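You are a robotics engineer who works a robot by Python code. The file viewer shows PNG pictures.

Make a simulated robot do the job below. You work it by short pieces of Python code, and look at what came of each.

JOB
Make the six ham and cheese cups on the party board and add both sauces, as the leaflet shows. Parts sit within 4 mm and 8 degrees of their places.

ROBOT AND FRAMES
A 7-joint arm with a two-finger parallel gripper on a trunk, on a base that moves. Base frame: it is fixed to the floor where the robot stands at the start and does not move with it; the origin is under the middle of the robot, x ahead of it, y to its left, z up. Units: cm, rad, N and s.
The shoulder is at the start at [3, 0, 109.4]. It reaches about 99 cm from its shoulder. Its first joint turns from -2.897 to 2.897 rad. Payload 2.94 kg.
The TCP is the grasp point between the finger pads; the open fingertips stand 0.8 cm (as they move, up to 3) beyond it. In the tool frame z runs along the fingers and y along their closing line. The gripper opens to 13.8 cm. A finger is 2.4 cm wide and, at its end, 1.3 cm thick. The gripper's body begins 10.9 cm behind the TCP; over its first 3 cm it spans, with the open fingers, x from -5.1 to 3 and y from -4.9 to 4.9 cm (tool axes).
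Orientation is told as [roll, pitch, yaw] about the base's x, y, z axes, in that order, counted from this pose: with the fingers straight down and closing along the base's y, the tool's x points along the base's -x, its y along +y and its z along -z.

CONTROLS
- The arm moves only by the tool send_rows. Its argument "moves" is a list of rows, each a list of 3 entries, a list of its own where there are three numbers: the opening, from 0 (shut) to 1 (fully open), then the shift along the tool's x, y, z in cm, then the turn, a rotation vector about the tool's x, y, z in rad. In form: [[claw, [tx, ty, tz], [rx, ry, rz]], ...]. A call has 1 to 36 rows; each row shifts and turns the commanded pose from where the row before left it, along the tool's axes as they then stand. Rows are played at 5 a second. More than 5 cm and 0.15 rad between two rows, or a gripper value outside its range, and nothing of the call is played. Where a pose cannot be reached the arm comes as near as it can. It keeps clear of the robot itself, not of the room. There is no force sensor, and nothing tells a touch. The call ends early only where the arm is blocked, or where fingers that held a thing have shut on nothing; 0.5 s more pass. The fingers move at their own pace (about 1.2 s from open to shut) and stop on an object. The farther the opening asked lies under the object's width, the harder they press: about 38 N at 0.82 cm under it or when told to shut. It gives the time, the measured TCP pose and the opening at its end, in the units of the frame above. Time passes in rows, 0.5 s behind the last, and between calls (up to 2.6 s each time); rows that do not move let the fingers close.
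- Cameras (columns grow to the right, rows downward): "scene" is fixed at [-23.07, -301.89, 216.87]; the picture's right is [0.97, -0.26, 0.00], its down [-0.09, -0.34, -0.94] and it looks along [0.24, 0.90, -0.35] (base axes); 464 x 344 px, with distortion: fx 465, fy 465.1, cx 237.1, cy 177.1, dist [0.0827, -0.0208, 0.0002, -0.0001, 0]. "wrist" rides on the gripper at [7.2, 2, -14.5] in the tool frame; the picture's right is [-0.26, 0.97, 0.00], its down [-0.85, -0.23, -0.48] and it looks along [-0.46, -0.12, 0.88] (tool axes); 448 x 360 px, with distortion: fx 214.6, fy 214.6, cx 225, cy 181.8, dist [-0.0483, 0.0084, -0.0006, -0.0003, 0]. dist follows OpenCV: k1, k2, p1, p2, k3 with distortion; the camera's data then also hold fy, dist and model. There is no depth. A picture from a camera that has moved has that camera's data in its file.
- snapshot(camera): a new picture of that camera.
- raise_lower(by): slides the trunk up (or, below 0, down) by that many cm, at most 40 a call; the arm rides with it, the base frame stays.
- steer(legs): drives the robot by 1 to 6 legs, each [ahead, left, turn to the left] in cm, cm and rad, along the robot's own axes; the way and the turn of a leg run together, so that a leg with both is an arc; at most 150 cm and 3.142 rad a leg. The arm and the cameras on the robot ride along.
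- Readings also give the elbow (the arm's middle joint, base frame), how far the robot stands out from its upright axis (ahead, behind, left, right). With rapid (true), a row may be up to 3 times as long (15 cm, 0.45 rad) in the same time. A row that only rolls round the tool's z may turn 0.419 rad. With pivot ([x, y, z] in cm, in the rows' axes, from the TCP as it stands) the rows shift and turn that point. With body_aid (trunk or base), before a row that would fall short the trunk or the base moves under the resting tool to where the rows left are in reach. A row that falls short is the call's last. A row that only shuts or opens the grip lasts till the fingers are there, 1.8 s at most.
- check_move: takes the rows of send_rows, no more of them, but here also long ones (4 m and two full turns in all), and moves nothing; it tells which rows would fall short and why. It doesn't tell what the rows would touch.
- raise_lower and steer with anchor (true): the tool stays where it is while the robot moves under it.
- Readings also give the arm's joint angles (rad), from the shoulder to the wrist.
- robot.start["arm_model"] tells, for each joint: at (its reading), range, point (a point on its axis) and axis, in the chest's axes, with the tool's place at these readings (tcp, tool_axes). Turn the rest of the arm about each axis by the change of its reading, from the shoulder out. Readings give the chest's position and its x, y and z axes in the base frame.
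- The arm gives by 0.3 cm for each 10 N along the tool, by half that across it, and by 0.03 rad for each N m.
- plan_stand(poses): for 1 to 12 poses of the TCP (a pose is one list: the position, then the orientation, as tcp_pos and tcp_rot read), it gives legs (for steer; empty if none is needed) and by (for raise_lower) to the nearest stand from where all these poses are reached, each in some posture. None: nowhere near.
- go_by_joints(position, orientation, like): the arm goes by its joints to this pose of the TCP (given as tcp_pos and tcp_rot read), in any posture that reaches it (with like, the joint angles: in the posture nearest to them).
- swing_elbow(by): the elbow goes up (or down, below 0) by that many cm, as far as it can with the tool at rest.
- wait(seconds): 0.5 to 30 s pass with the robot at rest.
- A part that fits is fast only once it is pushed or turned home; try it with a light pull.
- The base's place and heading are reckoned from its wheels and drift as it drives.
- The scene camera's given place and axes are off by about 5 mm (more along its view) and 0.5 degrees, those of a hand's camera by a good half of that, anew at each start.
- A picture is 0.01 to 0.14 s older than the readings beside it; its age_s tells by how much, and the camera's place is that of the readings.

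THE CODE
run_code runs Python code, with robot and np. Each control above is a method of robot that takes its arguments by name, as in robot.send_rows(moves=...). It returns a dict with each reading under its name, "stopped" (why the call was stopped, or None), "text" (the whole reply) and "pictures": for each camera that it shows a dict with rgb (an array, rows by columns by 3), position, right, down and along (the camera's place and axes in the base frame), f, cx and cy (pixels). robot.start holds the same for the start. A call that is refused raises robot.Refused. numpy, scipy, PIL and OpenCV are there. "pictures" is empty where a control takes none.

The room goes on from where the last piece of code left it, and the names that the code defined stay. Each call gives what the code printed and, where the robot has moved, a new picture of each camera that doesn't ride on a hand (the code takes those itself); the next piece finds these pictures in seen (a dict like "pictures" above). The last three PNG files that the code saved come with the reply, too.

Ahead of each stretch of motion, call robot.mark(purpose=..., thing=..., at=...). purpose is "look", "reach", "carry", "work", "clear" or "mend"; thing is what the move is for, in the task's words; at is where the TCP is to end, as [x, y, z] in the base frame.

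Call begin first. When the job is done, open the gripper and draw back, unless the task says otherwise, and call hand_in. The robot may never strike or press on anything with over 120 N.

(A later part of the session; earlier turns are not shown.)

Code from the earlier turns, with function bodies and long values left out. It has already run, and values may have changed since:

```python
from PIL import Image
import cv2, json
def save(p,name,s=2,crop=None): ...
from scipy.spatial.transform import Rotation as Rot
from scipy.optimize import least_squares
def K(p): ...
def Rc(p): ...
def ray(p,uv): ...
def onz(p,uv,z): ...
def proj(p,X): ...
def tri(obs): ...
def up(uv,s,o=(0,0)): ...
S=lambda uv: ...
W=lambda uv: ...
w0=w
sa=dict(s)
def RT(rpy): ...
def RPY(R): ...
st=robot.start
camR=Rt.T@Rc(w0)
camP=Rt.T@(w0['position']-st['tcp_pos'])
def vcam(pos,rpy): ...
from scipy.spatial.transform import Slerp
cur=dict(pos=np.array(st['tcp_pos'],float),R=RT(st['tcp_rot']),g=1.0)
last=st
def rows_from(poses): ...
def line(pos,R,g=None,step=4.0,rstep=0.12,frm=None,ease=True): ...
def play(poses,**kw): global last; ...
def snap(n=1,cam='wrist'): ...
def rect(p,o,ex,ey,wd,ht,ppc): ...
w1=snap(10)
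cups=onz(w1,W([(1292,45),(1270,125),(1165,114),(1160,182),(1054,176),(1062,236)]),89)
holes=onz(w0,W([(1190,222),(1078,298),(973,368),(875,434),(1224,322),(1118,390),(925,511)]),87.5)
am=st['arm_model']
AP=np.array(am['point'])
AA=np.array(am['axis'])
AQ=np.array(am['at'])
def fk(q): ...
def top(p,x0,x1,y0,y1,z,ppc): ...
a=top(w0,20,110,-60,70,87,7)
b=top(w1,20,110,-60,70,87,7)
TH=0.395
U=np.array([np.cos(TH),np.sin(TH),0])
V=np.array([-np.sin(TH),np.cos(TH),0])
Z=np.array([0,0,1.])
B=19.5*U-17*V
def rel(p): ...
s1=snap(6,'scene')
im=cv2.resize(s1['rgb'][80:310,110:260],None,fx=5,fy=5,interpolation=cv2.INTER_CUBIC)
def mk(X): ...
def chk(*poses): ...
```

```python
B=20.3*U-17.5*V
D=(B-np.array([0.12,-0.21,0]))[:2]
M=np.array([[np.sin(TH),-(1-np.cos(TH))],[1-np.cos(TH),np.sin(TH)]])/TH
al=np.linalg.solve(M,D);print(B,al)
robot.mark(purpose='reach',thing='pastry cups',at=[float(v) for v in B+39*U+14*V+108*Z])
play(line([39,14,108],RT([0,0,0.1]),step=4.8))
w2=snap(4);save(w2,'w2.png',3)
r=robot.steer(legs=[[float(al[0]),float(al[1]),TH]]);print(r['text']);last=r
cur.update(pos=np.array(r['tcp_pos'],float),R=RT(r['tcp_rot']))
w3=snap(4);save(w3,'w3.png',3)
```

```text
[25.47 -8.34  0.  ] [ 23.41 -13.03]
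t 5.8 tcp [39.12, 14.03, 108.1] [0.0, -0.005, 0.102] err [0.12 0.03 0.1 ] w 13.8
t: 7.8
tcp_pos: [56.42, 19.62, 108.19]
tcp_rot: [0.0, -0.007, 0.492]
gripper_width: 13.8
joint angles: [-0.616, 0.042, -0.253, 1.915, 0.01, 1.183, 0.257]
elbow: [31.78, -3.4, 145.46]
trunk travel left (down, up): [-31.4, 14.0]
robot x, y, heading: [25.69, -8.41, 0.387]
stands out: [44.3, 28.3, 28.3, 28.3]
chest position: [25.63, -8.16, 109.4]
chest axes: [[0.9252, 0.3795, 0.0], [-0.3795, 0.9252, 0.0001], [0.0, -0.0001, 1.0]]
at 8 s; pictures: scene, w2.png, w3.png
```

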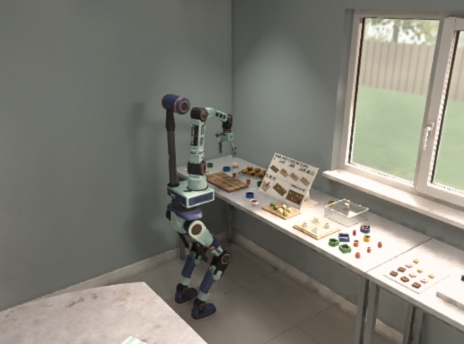

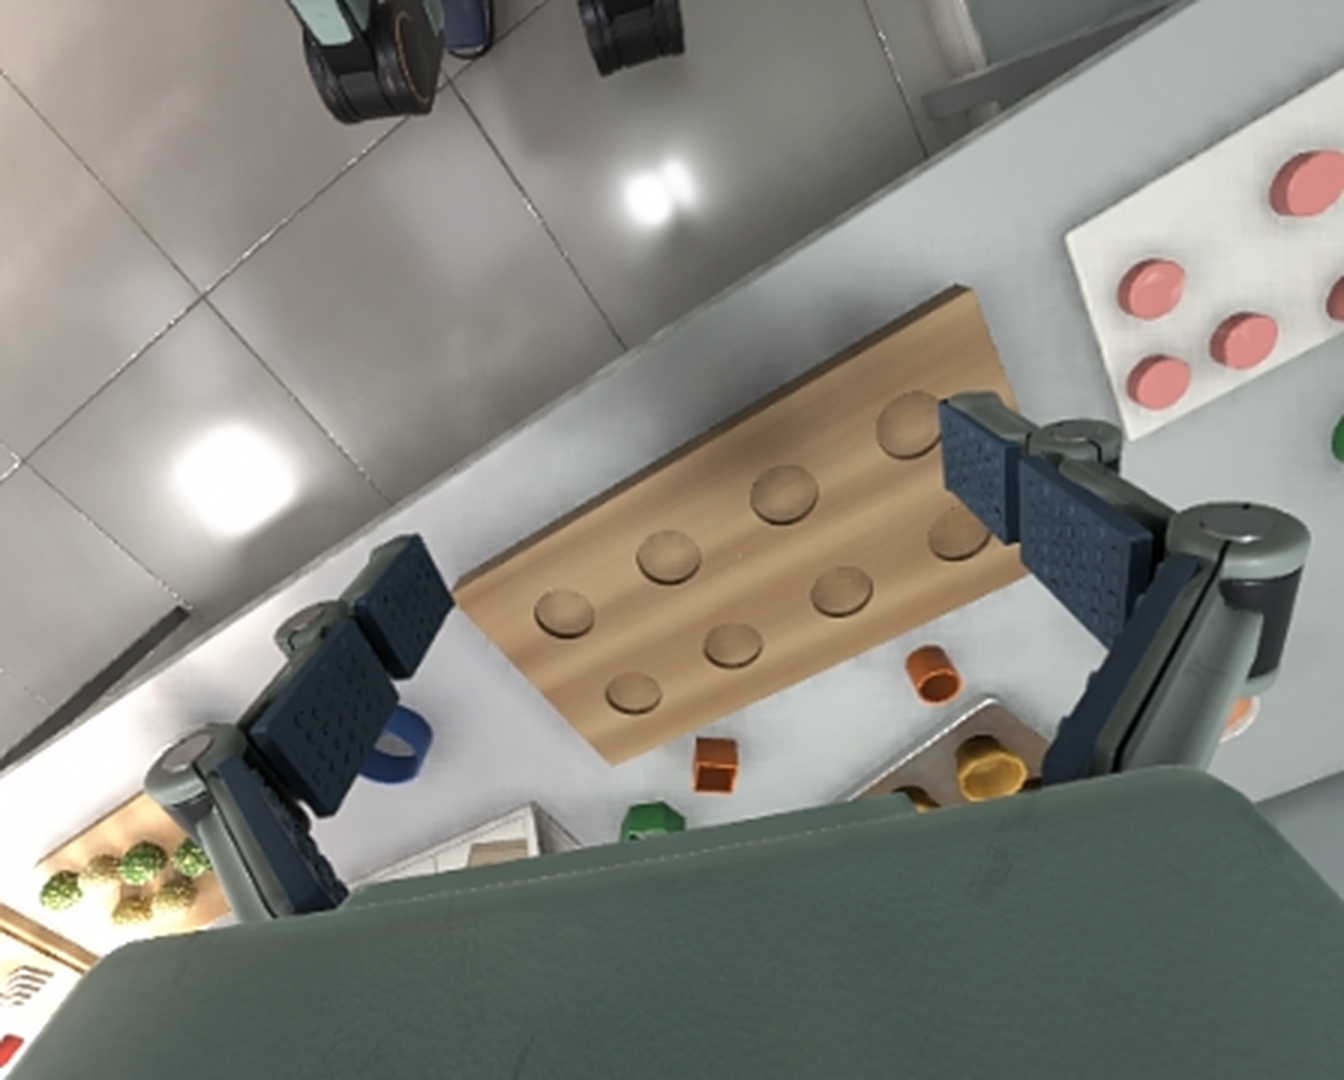

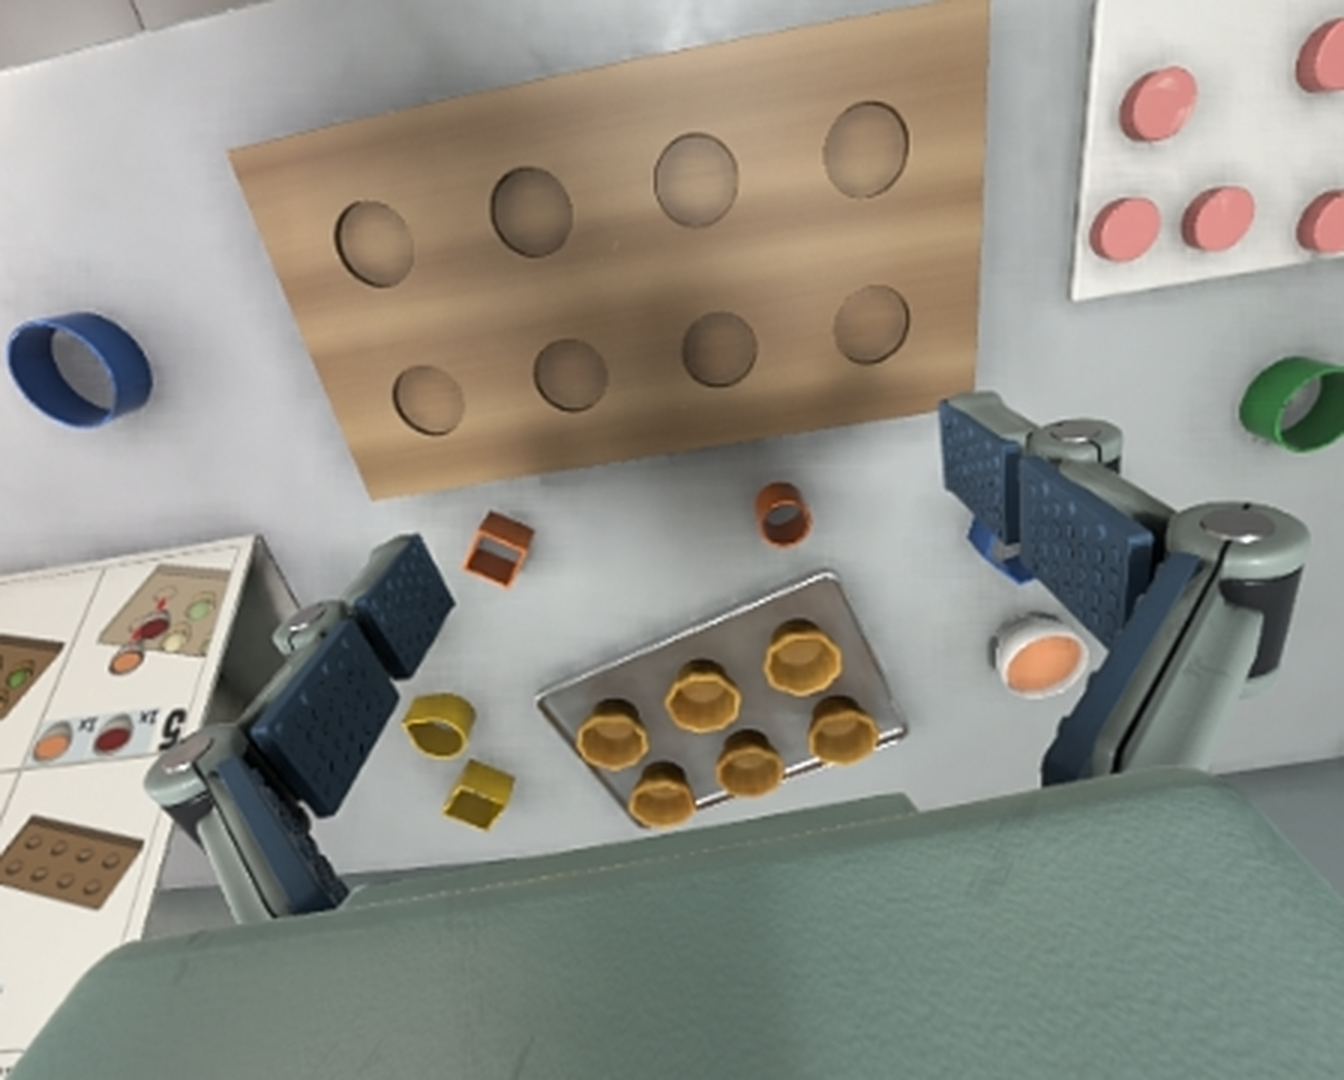

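```python
views={'w0':w0,'w1':w1,'w2':w2,'w3':w3}
def toolpose(p):
    R=Rc(p)@camR.T; return np.array(p['position'])-R@camP,R
for k,v in views.items(): tp,R=toolpose(v);print(k,tp,np.round(RPY(R),4).tolist())
OBS={
'hf0':{'w0':(1190,222),'w3':(866,149)},
'hf1':{'w0':(1078,298),'w2':(784,493),'w3':(696,179.5)},
'hf2':{'w0':(973,368),'w2':(668.5,557),'w3':(531.5,212)},
'hf3':{'w0':(875,434),'w2':(564.5,613),'w3':(374,243.5)},
'hb0':{'w0':(1224,322),'w3':(871,324.5)},
'hb1':{'w0':(1118,390),'w2':(842,591),'w3':(719.5,349)},
'hb2':{'w2':(733,645),'w3':(571,374.5)},
'hb3':{'w0':(925,511),'w2':(634,693.5),'w3':(428.5,400)},
'bnr':{'w0':(775,423),'w3':(228,151)},
'bfr':{'w0':(895,588),'w2':(611,767),'w3':(372,500)},
'leafbl':{'w0':(806,648),'w1':(745,27),'w2':(533,803),'w3':(257,535)},
'hamc':{'w2':(1132,441),'w3':(1073,301)},
'trayr':{'w0':(1024,678),'w1':(974,160),'w3':(536,698)},
'cb':{'w0':(585,738),'w1':(353,146)},
'g0':{'w0':(502,724),'w1':(179,75)},
'g1':{'w0':(451,737),'w1':(66,89),'w2':(142,863)},
'y1':{'w0':(471,774),'w1':(136,184),'w2':(173,897)},
'c0':{'w1':(1290,50),'w2':(993,774),'w3':(802,664)},
'c1':{'w1':(1270,128),'w3':(844,738)},
'c2':{'w1':(1164,120),'w3':(703,702)},
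'c3':{'w1':(1160,187),'w3':(750,771)},
'c4':{'w1':(1054,184),'w3':(612,740)},
'c5':{'w1':(1062,238),'w3':(662,803)},
}
OBS={k:{a:W(b) for a,b in v.items()} for k,v in OBS.items()}
for k,v in OBS.items(): print(k,*tri([(views[a],b) for a,b in v.items()]))
def crop(p,box,s,flip=False):
    a=cv2.resize(p['rgb'][box[1]:box[3],box[0]:box[2]],None,fx=s,fy=s,interpolation=cv2.INTER_CUBIC); return a
tc=vcam([0,0,0],RPY(np.eye(3)))
outs=[]
for box,sg in [((100,165,170,235),-1),((300,120,370,190),1)]:
    a=crop(w3,box,10)
    for X in [(1.2,6.9*sg,0.8),(-1.2,6.9*sg,0.8),(1.2,8.2*sg,0.8),(1.2,6.9*sg,-2.2),(-1.2,6.9*sg,-2.2)]:
        q=(proj(tc,X)-box[:2]+.5)*10; cv2.circle(a,(int(q[0]),int(q[1])),4,(255,0,0),-1)
    outs.append(a)
Image.fromarray(np.hstack(outs)).save('f.png')
```

```text
w0 [ 42.47  -7.99 119.58] [-0.001, 0.001, -0.001]
w1 [ 66.05 -14.85 119.07] [0.0021, -0.7547, 0.2831]
w2 [ 39.14  14.13 108.1 ] [-0.0012, -0.004, 0.1023]
w3 [ 56.34  19.7  108.12] [0.0019, -0.0011, 0.4931]
hf0 [44.9  26.13 88.17] [array([-0.4,  0.5]), array([ 0.6, -0.5])]
hf1 [47.95 18.89 88.1 ] [array([-0.3,  0.2]), array([-0.7,  0.4]), array([ 1.3, -0.3])]
hf2 [51.03 11.52 88.14] [array([-0.1,  0.5]), array([-0.7,  0.1]), array([ 1.2, -0.5])]
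hf3 [54.11  4.11 88.1 ] [array([0. , 0.3]), array([-0.8,  0.3]), array([ 1.4, -0.2])]
hb0 [52.28 29.21 88.06] [array([-0.4,  0.6]), array([ 0.7, -0.6])]
hb1 [55.34 21.97 88.06] [array([-0.1,  0.2]), array([-0.8,  0.2]), array([ 1.1, -0.1])]
hb2 [58.42 14.58 88.14] [array([-0.8,  0.3]), array([1., 0.])]
hb3 [61.48  7.21 88.14] [array([0.1, 0.2]), array([-0.9,  0.2]), array([ 1.2, -0.1])]
bnr [51.43 -2.98 88.01] [array([-0.1,  0.6]), array([ 0.5, -0.8])]
bfr [68.23  4.16 88.16] [array([0.3, 0.6]), array([-0.6, -0.2]), array([ 0.8, -0.5])]
leafbl [73.9  -4.09 86.03] [array([ 0.2, -0.2]), array([-0.2, -0.6]), array([-1. ,  0.4]), array([1.1, 0.7])]
hamc [48.73 40.24 86.2 ] [array([-0.8,  0.1]), array([0.8, 0.1])]
trayr [82.81 15.35 86.66] [array([-0.4,  0.4]), array([ 0.4, -0.7]), array([0.3, 0.3])]
cb [ 80.41 -28.04  85.21] [array([0.7, 0.5]), array([-1.3, -1.2])]
g0 [ 74.42 -34.44  87.29] [array([0.2, 0.1]), array([-0.5, -0.2])]
g1 [ 74.23 -39.59  88.06] [array([0.2, 0.4]), array([-0.5, -0.5]), array([-0. , -0.3])]
y1 [ 79.81 -40.03  87.77] [array([0.3, 0.4]), array([-1.4, -1.2]), array([0.3, 0.1])]
c0 [73.68 32.64 88.68] [array([-0.5,  0.2]), array([-0.9,  0.7]), array([ 1.6, -0.6])]
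c1 [79.26 37.31 88.93] [array([-0.2,  0.8]), array([ 0. , -0.8])]
c2 [78.15 26.62 89.16] [array([-0. ,  0.1]), array([ 0. , -0.1])]
c3 [84.01 31.69 89.04] [array([-0. ,  0.1]), array([ 0. , -0.1])]
c4 [83.12 21.21 89.19] [array([ 0. , -0.2]), array([-0. ,  0.2])]
c5 [88.87 26.11 89.06] [array([ 0., -0.]), array([-0.,  0.])]
at 8 s; pictures: f.png
```

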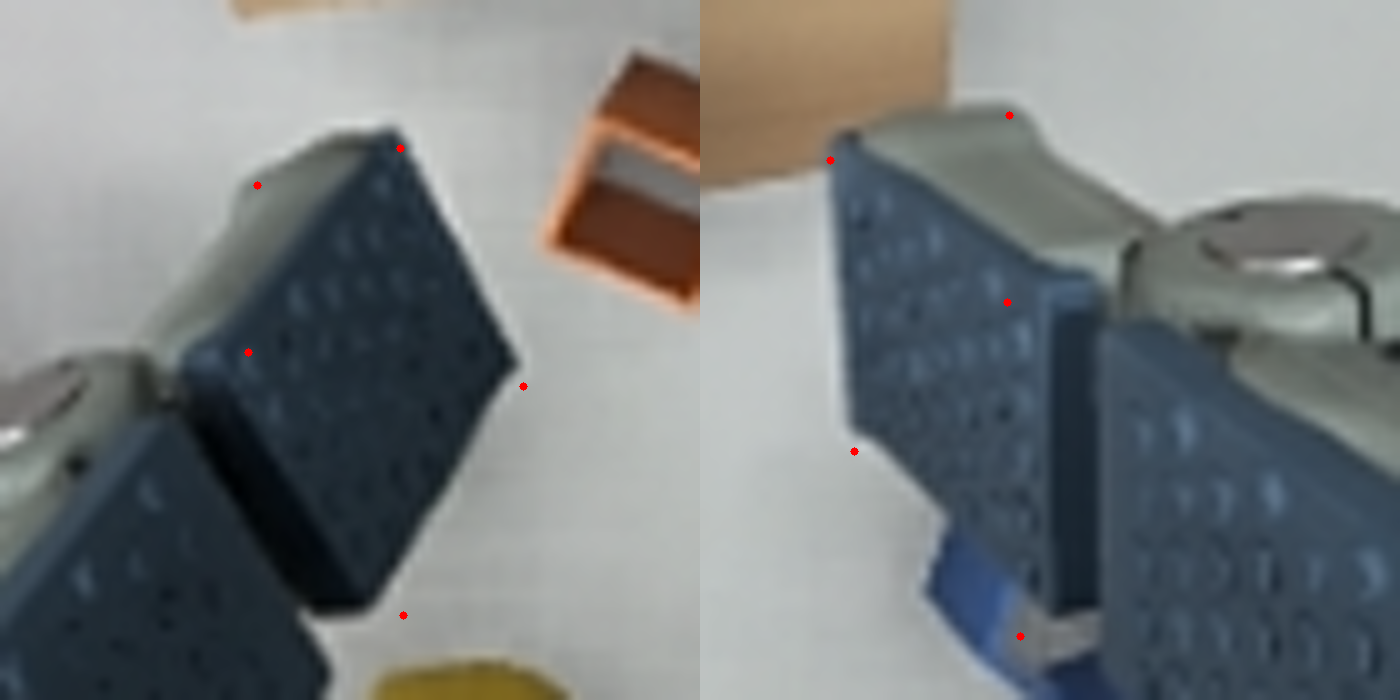

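```python
print(robot.snapshot(camera='wrist')['text'])
FT=[((1.2,-6.9,0.8),up((397,127),10,(100,165))),((-1.2,-6.9,0.8),up((520,365),10,(100,165))),((1.2,6.9,0.8),up((130,137),10,(300,120))),((-1.2,6.9,0.8),up((152,430),10,(300,120)))]
PRE=['w0','w1','w2']
def corr(p,m,d=np.zeros(6),dr=None):
    tp,R=toolpose(p); R=Rot.from_rotvec(d[3:]).as_matrix()@R; tp=tp+d[:3]
    if dr is not None:
        Q=Rot.from_rotvec([0,0,dr[2]]).as_matrix(); tp=Q@tp+[dr[0],dr[1],0];R=Q@R
    M=R@Rot.from_rotvec(m[3:]).as_matrix()@camR
    c=dict(p);c.update(position=tp+R@(camP+m[:3]),right=M[:,0],down=M[:,1],along=M[:,2]);return c
SIG={}
def BA(verbose=True):
    global mount,PT,CV,DV
    vn=list(views);pn=list(OBS)
    X0=[tri([(views[a],b) for a,b in OBS[k].items()])[0] for k in pn]
    def unpack(x):
        m=x[:6];dr=x[6:9];d=x[9:9+6*len(vn)].reshape(-1,6);X=dict(zip(pn,x[9+6*len(vn):].reshape(-1,3)))
        return m,dr,d,X,{a:corr(views[a],m,d[i],dr if a in PRE else None) for i,a in enumerate(vn)}
    byv={a:[k for k in pn if a in OBS[k]] for a in vn}
    def f(x):
        m,dr,d,X,cv=unpack(x)
        r=[m[:3]/0.25,m[3:]/0.005,dr/[.5,.5,.01],(d/([.05]*3+[.002]*3)).ravel()]
        for a in vn:
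            ks=byv[a]
            if ks: r.append(((proj(cv[a],[X[k] for k in ks])-[OBS[k][a] for k in ks])/np.array([SIG.get(k,0.25 if k[:2] in('hf','hb') else 0.5) for k in ks])[:,None]).ravel())
        t=corr(tc,m)
        for Xf,uv in FT: r.append((proj(t,Xf)-uv)/0.6)
        for grp in GROUPS:
            zs=np.array([X[k][2] for k in grp if k in X]); r.append((zs-zs.mean())/0.02)
        return np.concatenate(r)
    x0=np.r_[np.zeros(9+6*len(vn)),np.ravel(X0)]
    sol=least_squares(f,x0,loss='soft_l1',f_scale=2,x_scale='jac')
    mount,dr,d,PT,CV=unpack(sol.x); DV=dict(zip(vn,d))
    sd=np.sqrt(np.diag(np.linalg.inv(sol.jac.T@sol.jac)))
    print('cost',sol.cost,len(sol.fun),'mount',mount[:3],mount[3:]*1000,'sd',sd[:3],sd[3:6]*1000,'drift',dr*[1,1,1000])
    if verbose:
        for i,a in enumerate(vn): print(a,d[i,:3],d[i,3:]*1000)
        for i,k in enumerate(pn): print(k,PT[k],sd[9+6*len(vn)+3*i:][:3])
GROUPS=[[f'h{a}{i}' for a in 'fb' for i in range(4)]+['bnr','bfr'],[f'c{i}' for i in range(6)]]
BA()
print(np.linalg.norm(PT['hf0']-PT['hf3'])/3,np.linalg.norm(PT['hf1']-PT['hb1']))
Image.fromarray(crop(w3,(180,190,370,285),7)[::-1,::-1]).save('c.png')
Image.fromarray(top(CV['w3'],60,95,12,58,PT['c0'][2],28)).save('t.png')
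```

```text
taken
cost 15.285196340533659 173 mount [-0.11  0.01 -0.06] [ 2.   -2.48 -0.12] sd [0.05 0.05 0.06] [2.28 2.95 2.1 ] drift [-0.01 -0.02 -4.2 ]
w0 [0.02 0.02 0.02] [ 1.43 -1.54  1.64]
w1 [-0.01 -0.01 -0.01] [ 0.41  1.09 -0.93]
w2 [-0.01 -0.01 -0.  ] [-0.39  0.17 -0.66]
w3 [ 0.    0.   -0.01] [-1.1  -0.46  0.15]
hf0 [45.18 26.11 88.08] [0.1  0.1  0.16]
hf1 [48.24 18.75 88.08] [0.09 0.08 0.16]
hf2 [51.34 11.35 88.08] [0.1  0.08 0.16]
hf3 [54.4   3.9  88.08] [0.11 0.1  0.16]
hb0 [52.58 29.15 88.08] [0.1  0.1  0.16]
hb1 [55.64 21.82 88.08] [0.1  0.09 0.16]
hb2 [58.72 14.42 88.08] [0.11 0.08 0.16]
hb3 [61.83  7.   88.08] [0.12 0.09 0.16]
bnr [51.74 -3.07 88.08] [0.13 0.13 0.16]
bfr [68.67  3.91 88.08] [0.17 0.12 0.16]
leafbl [74.19 -4.37 86.04] [0.19 0.12 0.2 ]
hamc [48.96 39.89 86.57] [0.13 0.23 0.33]
trayr [83.53 15.3  86.37] [0.26 0.15 0.25]
cb [ 80.34 -28.26  85.7 ] [0.92 0.4  1.13]
g0 [ 73.72 -34.26  88.49] [0.69 0.52 0.98]
g1 [ 73.99 -39.74  88.54] [0.36 0.34 0.41]
y1 [ 79.62 -40.17  88.28] [0.44 0.36 0.43]
c0 [74.03 32.46 88.74] [0.21 0.15 0.21]
c1 [79.85 37.52 88.74] [0.26 0.2  0.21]
c2 [78.84 26.83 88.75] [0.23 0.16 0.21]
c3 [84.74 31.89 88.74] [0.27 0.19 0.21]
c4 [83.92 21.34 88.75] [0.26 0.15 0.21]
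c5 [89.68 26.25 88.74] [0.3  0.18 0.21]
8.01580565585502 8.010703540993338
at 8 s; pictures: c.png, t.png
```

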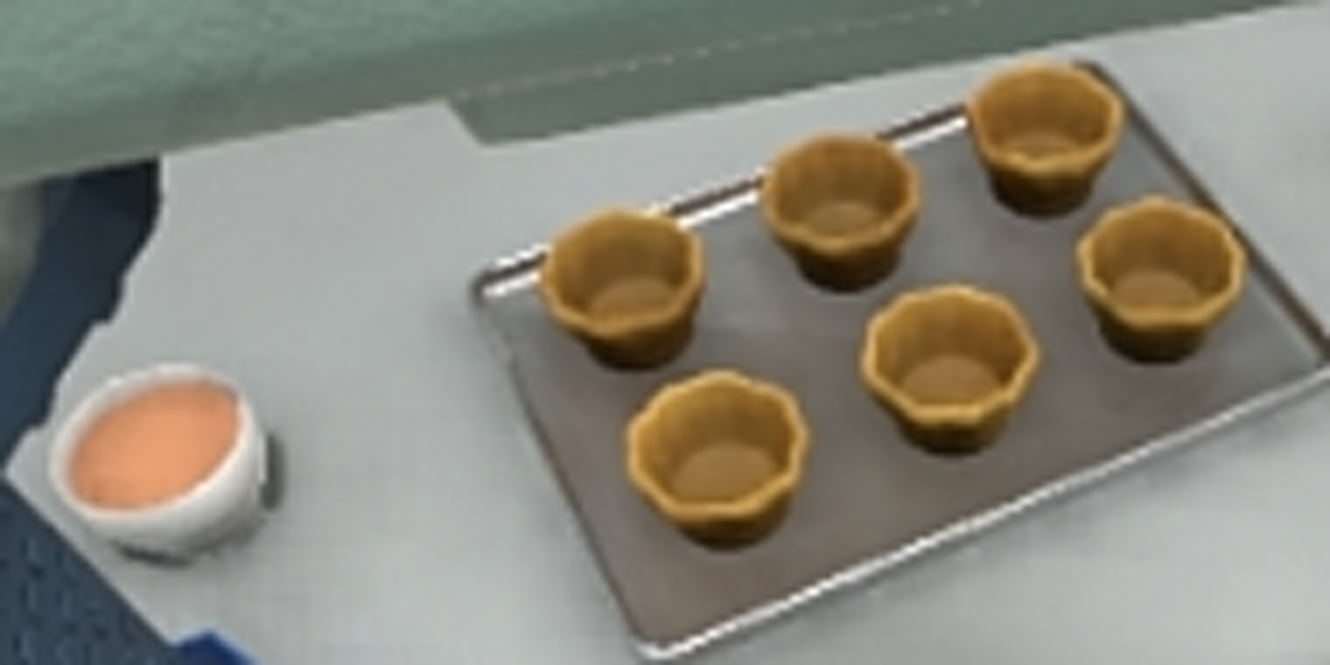

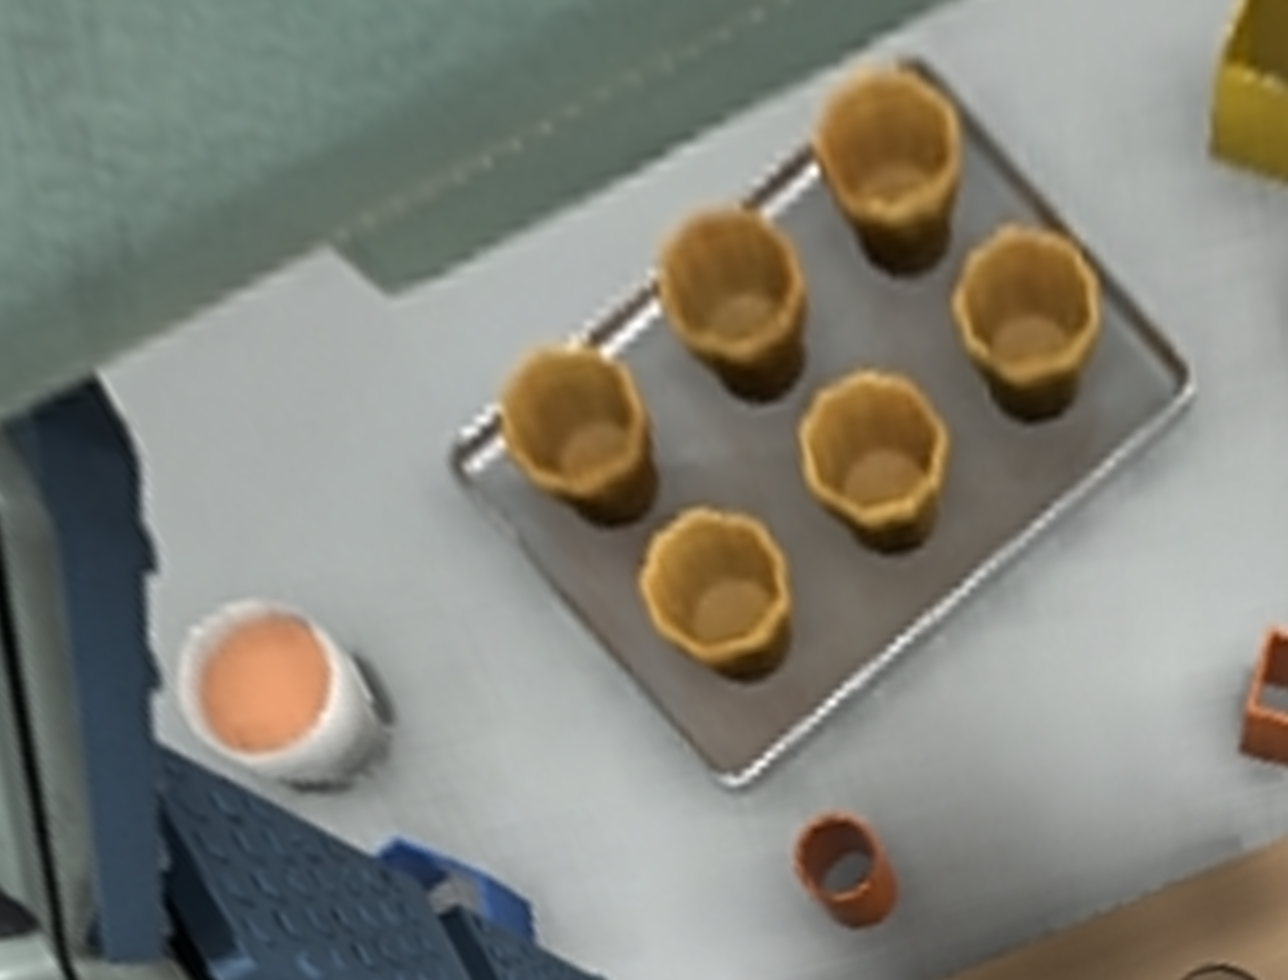

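```python
def path(wps,vmax=4.6,acc=1.5,rmax=0.13,rad=3.0,vend=0.0):
    # wps: list of (pos,R,g); rounded corners, eased speed. Orientation/grip go with the segment that leads to each waypoint
    pts=[cur['pos']]+[np.array(w[0],float) for w in wps];Rs=[cur['R']]+[w[1] for w in wps];gs=[cur['g']]+[w[2] for w in wps]
    L=[max(np.linalg.norm(pts[i+1]-pts[i]),1e-6) for i in range(len(wps))];cs=np.r_[0,np.cumsum(L)]
    ss=np.linspace(0,cs[-1],max(60,int(cs[-1]/0.05)))
    Pp=np.array([np.interp(ss,cs,np.array(pts)[:,k]) for k in range(3)]).T
    for i in range(1,len(pts)-1):
        r0=min(rad,L[i-1]*0.5);r1=min(rad,L[i]*0.5)
        a=pts[i]-(pts[i]-pts[i-1])/L[i-1]*r0;b=pts[i]+(pts[i+1]-pts[i])/L[i]*r1
        m=(ss>cs[i]-r0)&(ss<cs[i]+r1);t=((ss[m]-cs[i]+r0)/(r0+r1))[:,None]
        Pp[m]=(1-t)**2*a+2*t*(1-t)*pts[i]+t*t*b
    sl=Slerp(cs,Rot.from_matrix(Rs));Q=sl(np.clip(ss,0,cs[-1]))
    dl=np.maximum(np.linalg.norm(np.diff(Pp,axis=0),axis=1),(Q[:-1].inv()*Q[1:]).magnitude()*vmax/rmax)
    l=np.r_[0,np.cumsum(dl)];lm=(l[1:]+l[:-1])/2
    v=np.minimum(vmax,np.minimum(np.sqrt(2*acc*lm),np.sqrt(2*acc*(l[-1]-lm))))
    T=np.r_[0,np.cumsum(dl/np.maximum(v,1e-6))];n=max(1,int(np.ceil(T[-1])))
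    out=[]
    for t in np.linspace(0,T[-1],n+1)[1:]:
        s_=min(np.interp(t,T,ss),cs[-1])
        j=min(max(np.searchsorted(cs,s_),1),len(gs)-1)
        out.append((np.array([np.interp(s_,ss,Pp[:,k]) for k in range(3)]),sl(s_).as_matrix(),gs[j]))
    return out
G=lambda w: w/13.8
def mark(p,t,at): robot.mark(purpose=p,thing=t,at=[float(v) for v in at])
def go(wps,**kw):
    Pp=path(wps,**kw); t=robot.check_move(moves=rows_from(Pp[:36]))['text']
    if 'every row' not in t: raise RuntimeError(t)
    return play(Pp)
Rfar=RT([0,-0.15,0.22])
c=np.array([79.55,37.3,89.2]); tgt=c-Rfar[:,2]*1.3+[0,0,5]
mark('reach','pastry cup',c-Rfar[:,2]*1.3)
r=go([(tgt+[-2,-1.5,3],Rfar,G(6.5)),(tgt,Rfar,G(6.5))]);print(r['text'])
w4=snap(4);views['w4']=w4;save(w4,'w.png',3);print(toolpose(w4)[0],RPY(toolpose(w4)[1]).tolist())
```

```text
t 10.3 tcp [79.47, 37.16, 95.37] [-0.001, -0.149, 0.222] err [ 0.11 -0.1  -0.12] w 6.46
t: 10.3
tcp_pos: [79.47, 37.16, 95.37]
tcp_rot: [-0.001, -0.149, 0.222]
gripper_width: 6.46
joint angles: [-0.476, 0.88, -0.251, 1.023, 0.138, 1.126, 0.443]
elbow: [48.66, 15.17, 129.7]
joints allow a turn about the tool's z of: [2.793, -3.84]
trunk travel left (down, up): [-31.4, 14.0]
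robot x, y, heading: [25.5, -8.35, 0.389]
stands out: [70.5, 28.3, 28.3, 28.3]
chest position: [25.74, -8.13, 109.42]
chest axes: [[0.9251, 0.3798, 0.0001], [-0.3798, 0.9251, 0.0], [-0.0001, 0.0, 1.0]]
[79.5  37.16 95.53] [0.002024518350193613, -0.1465201394737079, 0.2234928857752393]
at 10 s; pictures: scene, w.png
```

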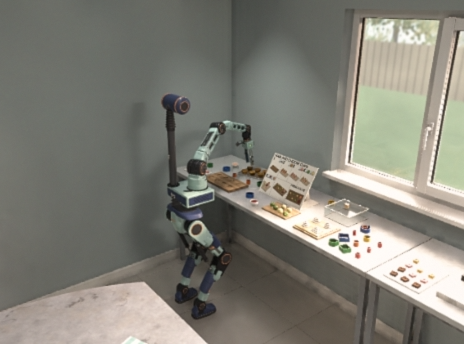

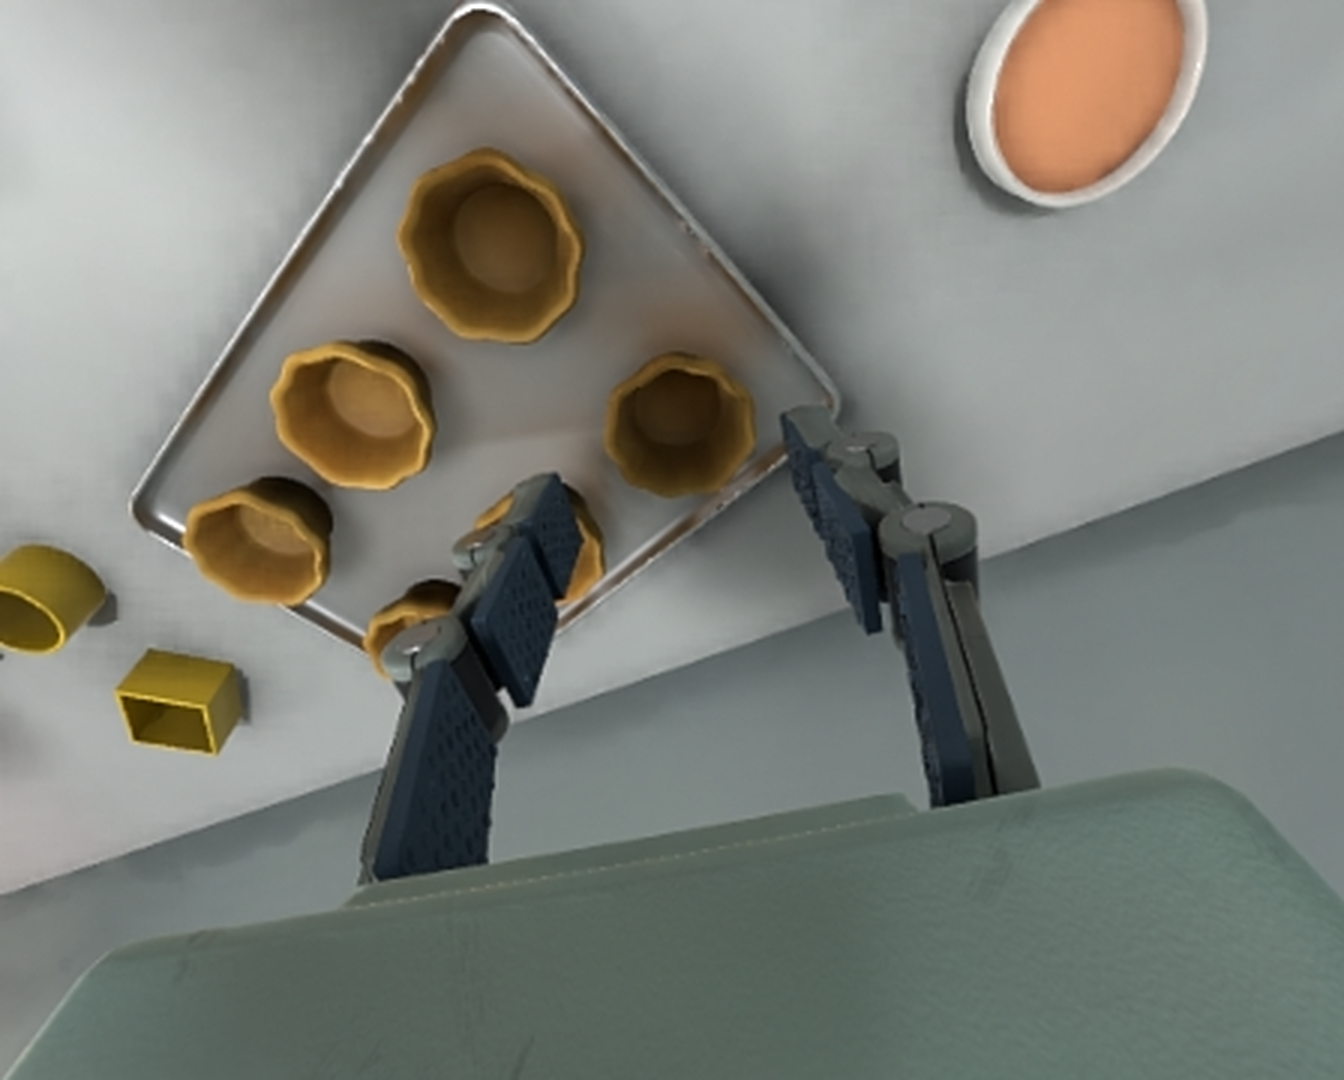

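```python
def patch(p,c,z,h=4,ppc=50,grid=True,circ=()):
    a=top(p,c[0]-h,c[0]+h,c[1]-h,c[1]+h,z,ppc).copy();n=int(h*ppc)
    cv2.drawMarker(a,(n,n),(0,255,255),cv2.MARKER_CROSS,12,1)
    for r_ in circ: cv2.circle(a,(n,n),int(round(r_*ppc)),(0,255,255),1,cv2.LINE_AA)
    return a
c4v=corr(w4,mount)
tcm=corr(tc,mount)
def ontool(uv,axis,val):
    d=ray(tcm,uv);o=tcm['position'];return o+d*(val-o[axis])/d[axis]
for uv,x in [((557,472),1.2),((583,541),-1.2),((780,413),1.2)]: print(ontool(W(uv),0,x))
for k,uv in [('c0',(490,248)),('c1',(680,426)),('c2',(355,417)),('c4',(258,547))]:
    print(k,*tri([(CV['w3'],OBS[k]['w3']),(CV['w1'],OBS[k]['w1']),(c4v,W(uv))]))
cs_=[(73.75,32.25),(79.5,37.25),(78.5,26.7),(83.5,21.3)]
Image.fromarray(np.vstack([np.hstack([patch(v,c,89.2,3.5,50,circ=(2.5,)) for c in cs_]) for v in (CV['w1'],CV['w3'],c4v)])).save('c.png')
```

```text
[ 1.2  -3.26  2.76]
[-1.2  -3.32  2.9 ]
[1.2  3.27 2.86]
c0 [74.02 32.3  88.9 ] [array([-0.3, -0.1]), array([-0.2,  0.5]), array([ 0.5, -1. ])]
c1 [80.01 37.58 88.63] [array([-0.3, -0.2]), array([-0.4,  0.9]), array([ 0.6, -1.6])]
c2 [78.87 26.76 88.87] [array([-0.1,  0.4]), array([-0.3,  0.5]), array([ 0.2, -1.8])]
c4 [83.9  21.29 88.91] [array([-0.1,  0.6]), array([-0.2,  0.2]), array([ 0.1, -1.4])]
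at 10 s; pictures: c.png
```

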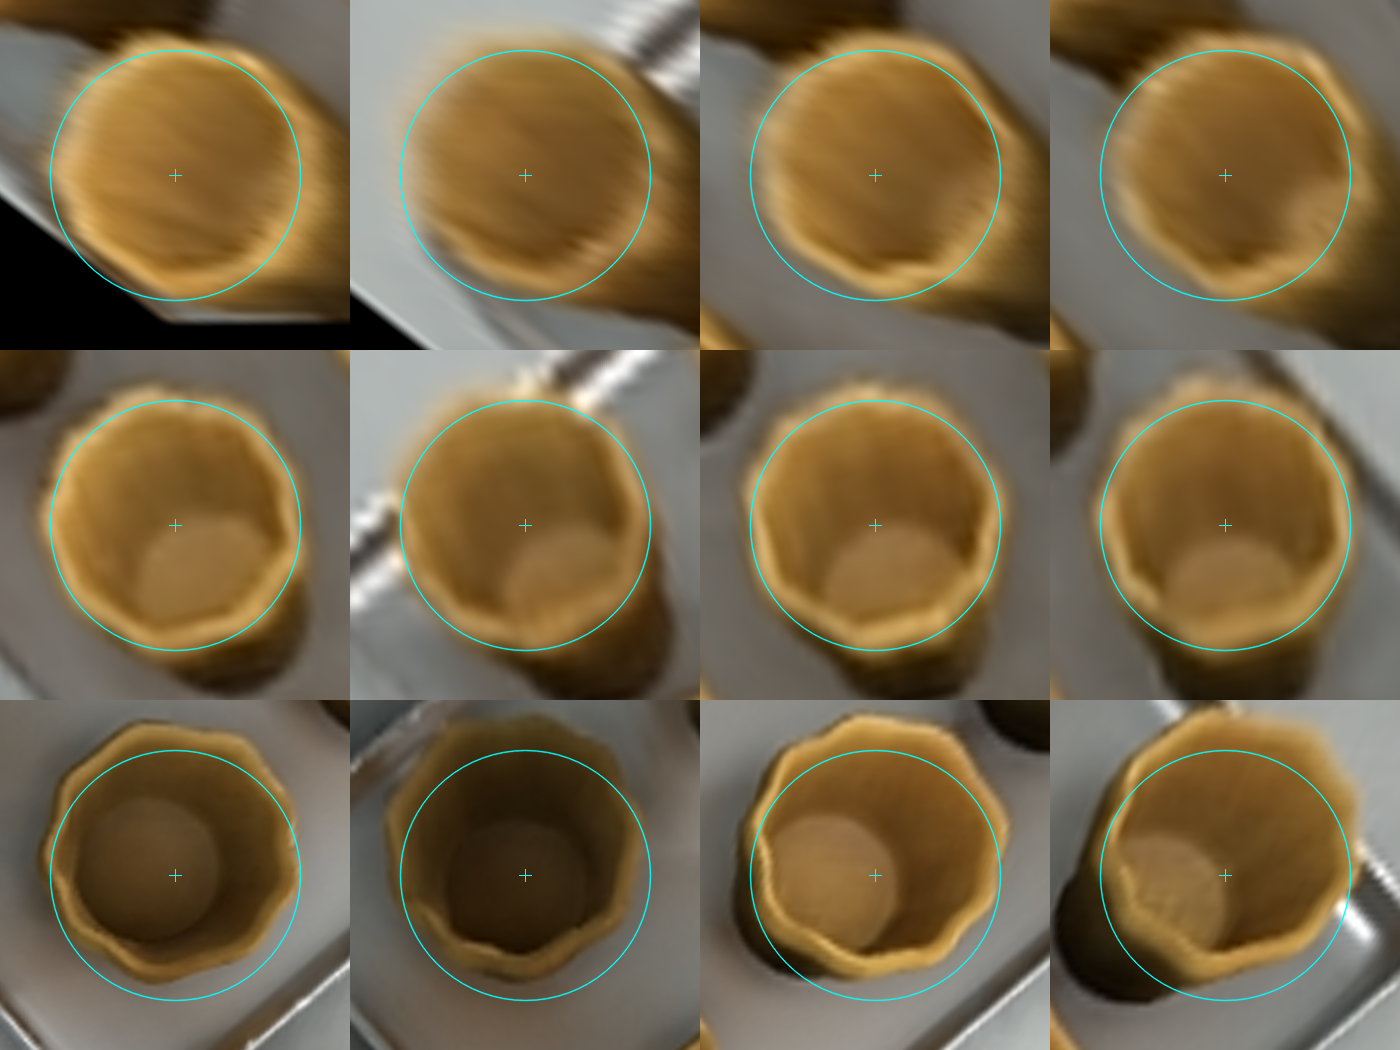

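```python
def rez(p,X,z): o=np.array(p['position']);X=np.array(X,float);return o+(X-o)*(z-o[2])/(X[2]-o[2])
c=rez(c4v,[79.5+0.55,37.25+0.25,89.2],88.9);print(c,c4v['position'])
tg=c-Rfar[:,2]*1.5
r=go([(tg,Rfar,G(6.5))],acc=0.9)
w5=snap(4);views['w5']=w5;save(w5,'w.png',3);print(toolpose(w5)[0],RPY(toolpose(w5)[1]).tolist())
c5v=corr(w5,mount)
cs_=[(74.25,32.25),c[:2],(79.15,26.55),(84.25,21.0)]
Image.fromarray(np.vstack([np.hstack([patch(v,c_,88.9,3.5,50,circ=(2.5,)) for c_ in cs_]) for v in (c4v,c5v)])).save('c.png')
```

```text
[80.2  37.51 88.9 ] [ 70.22  36.98 108.86]
t 11.8 tcp [80.02, 37.4, 90.26] [-0.001, -0.15, 0.222] err [ 0.04 -0.06 -0.12] w 6.46
[79.95 37.44 90.25] [0.0019002990333751996, -0.148020629788139, 0.22325828155815514]
at 12 s; pictures: scene, w.png, c.png
```

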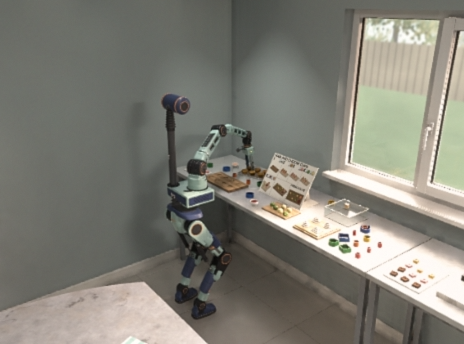

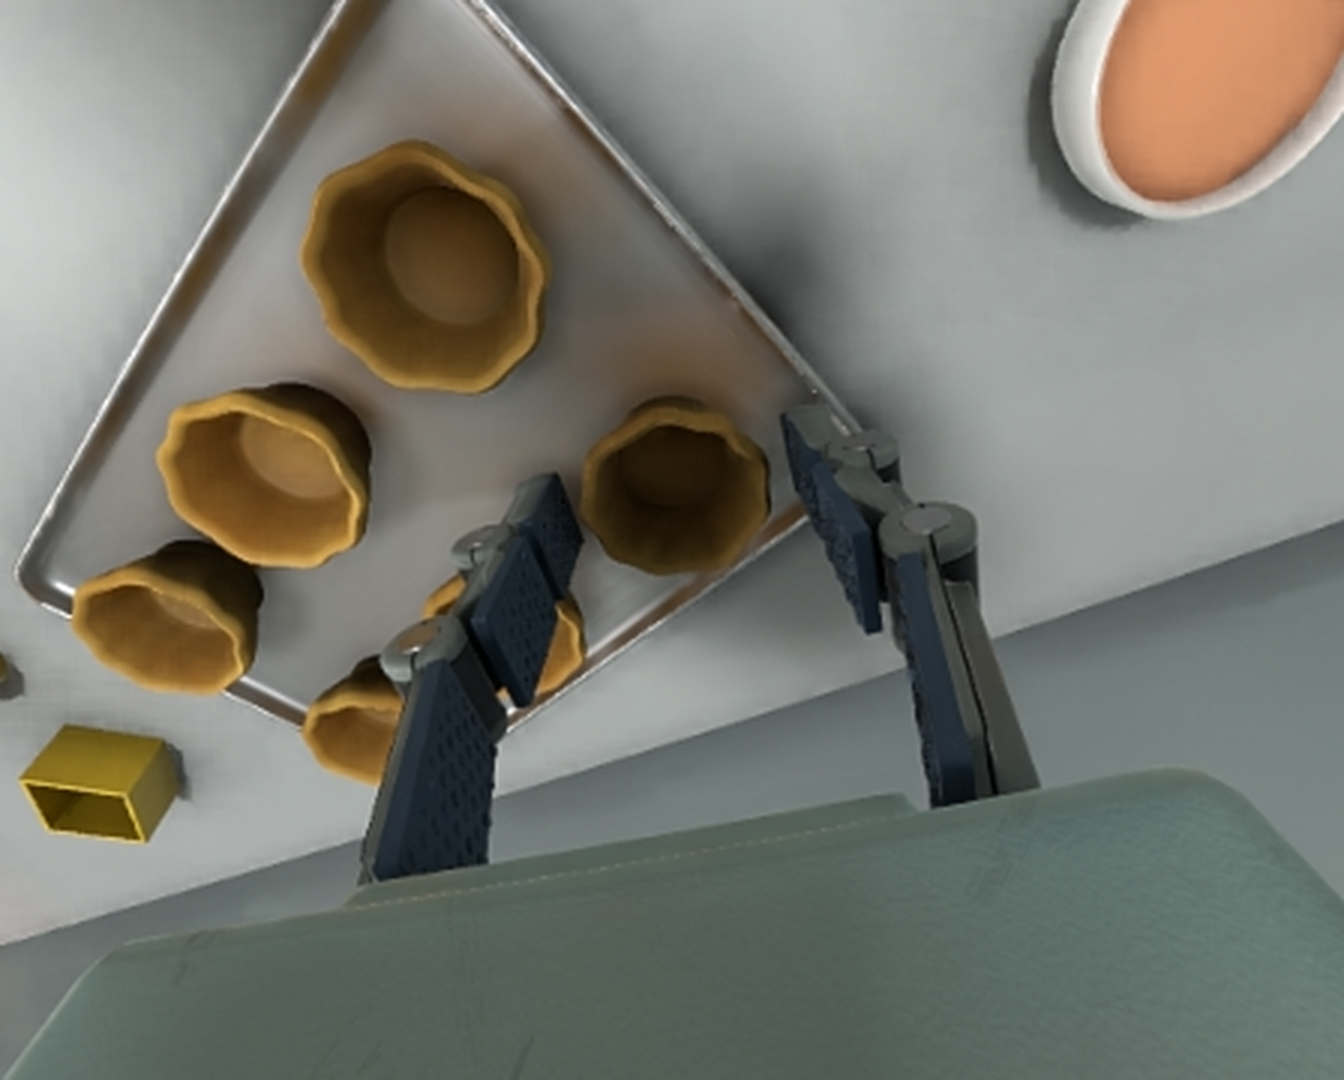

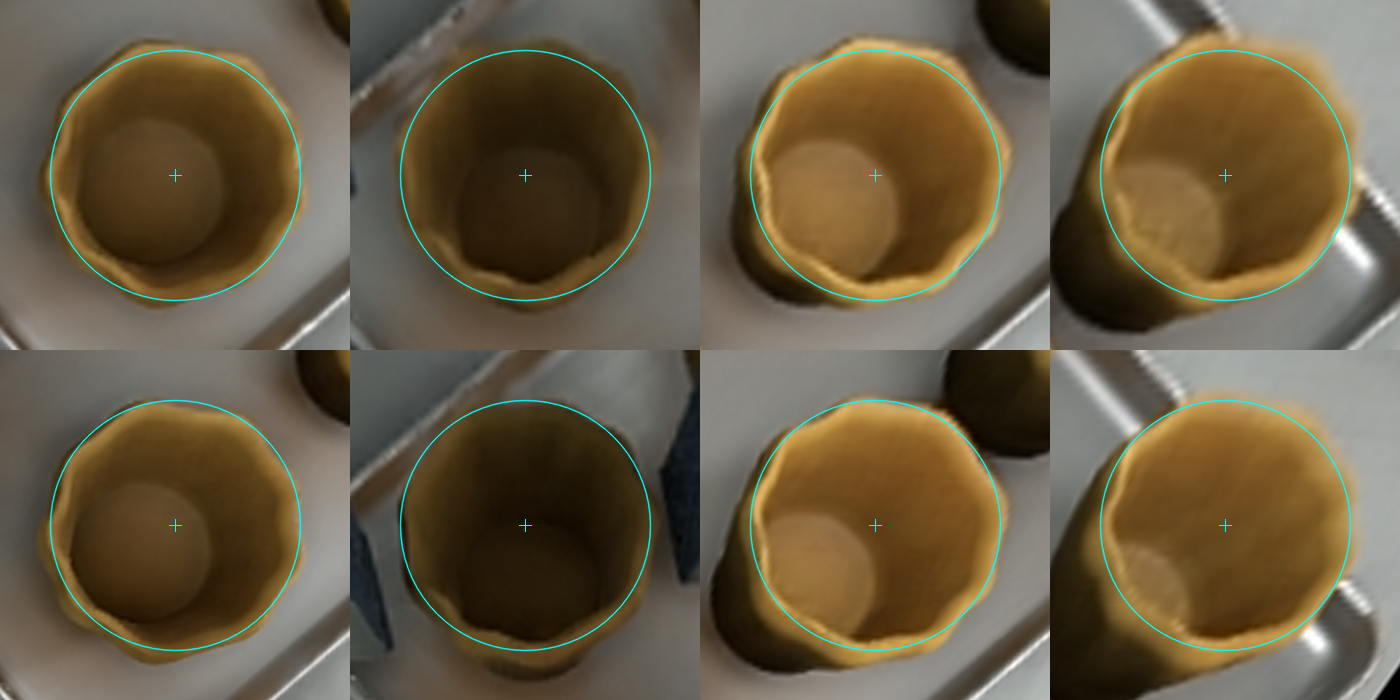

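```python
def grip(wd,n=1): return play([(cur['pos'].copy(),cur['R'].copy(),G(wd))]*n)
def look(name=None,n=4,s=3):
    p=snap(n);p['cmd']=(cur['pos'].copy(),cur['R'].copy());p['rd']=(np.array(last['tcp_pos']),RT(last['tcp_rot']));p['w']=last['gripper_width']
    LOG.append(p)
    if name: save(p,name+'.png',s)
    return p
LOG=[]
def best(p):
    tp,R=toolpose(p)
    d=np.zeros(6)
    if 'cmd' in p:
        d[:3]=(p['cmd'][0]+p['rd'][0]-2*tp)/3
        d[3:]=(Rot.from_matrix(p['cmd'][1]@R.T).as_rotvec()+Rot.from_matrix(p['rd'][1]@R.T).as_rotvec())/3
    c=corr(p,mount,d);c['tp']=tp+d[:3];c['tR']=Rot.from_rotvec(d[3:]).as_matrix()@R
    return c
grip(4.7)
a=look('w');b=best(a)
Image.fromarray(np.hstack([patch(v,c,88.9,4,70,circ=(2.5,)) for v in (c5v,b)])).save('c.png')
```

```text
t 12.5 tcp [80.03, 37.4, 90.27] [-0.001, -0.15, 0.222] err [ 0.05 -0.06 -0.11] w 4.95
at 13 s; pictures: scene, w.png, c.png
```

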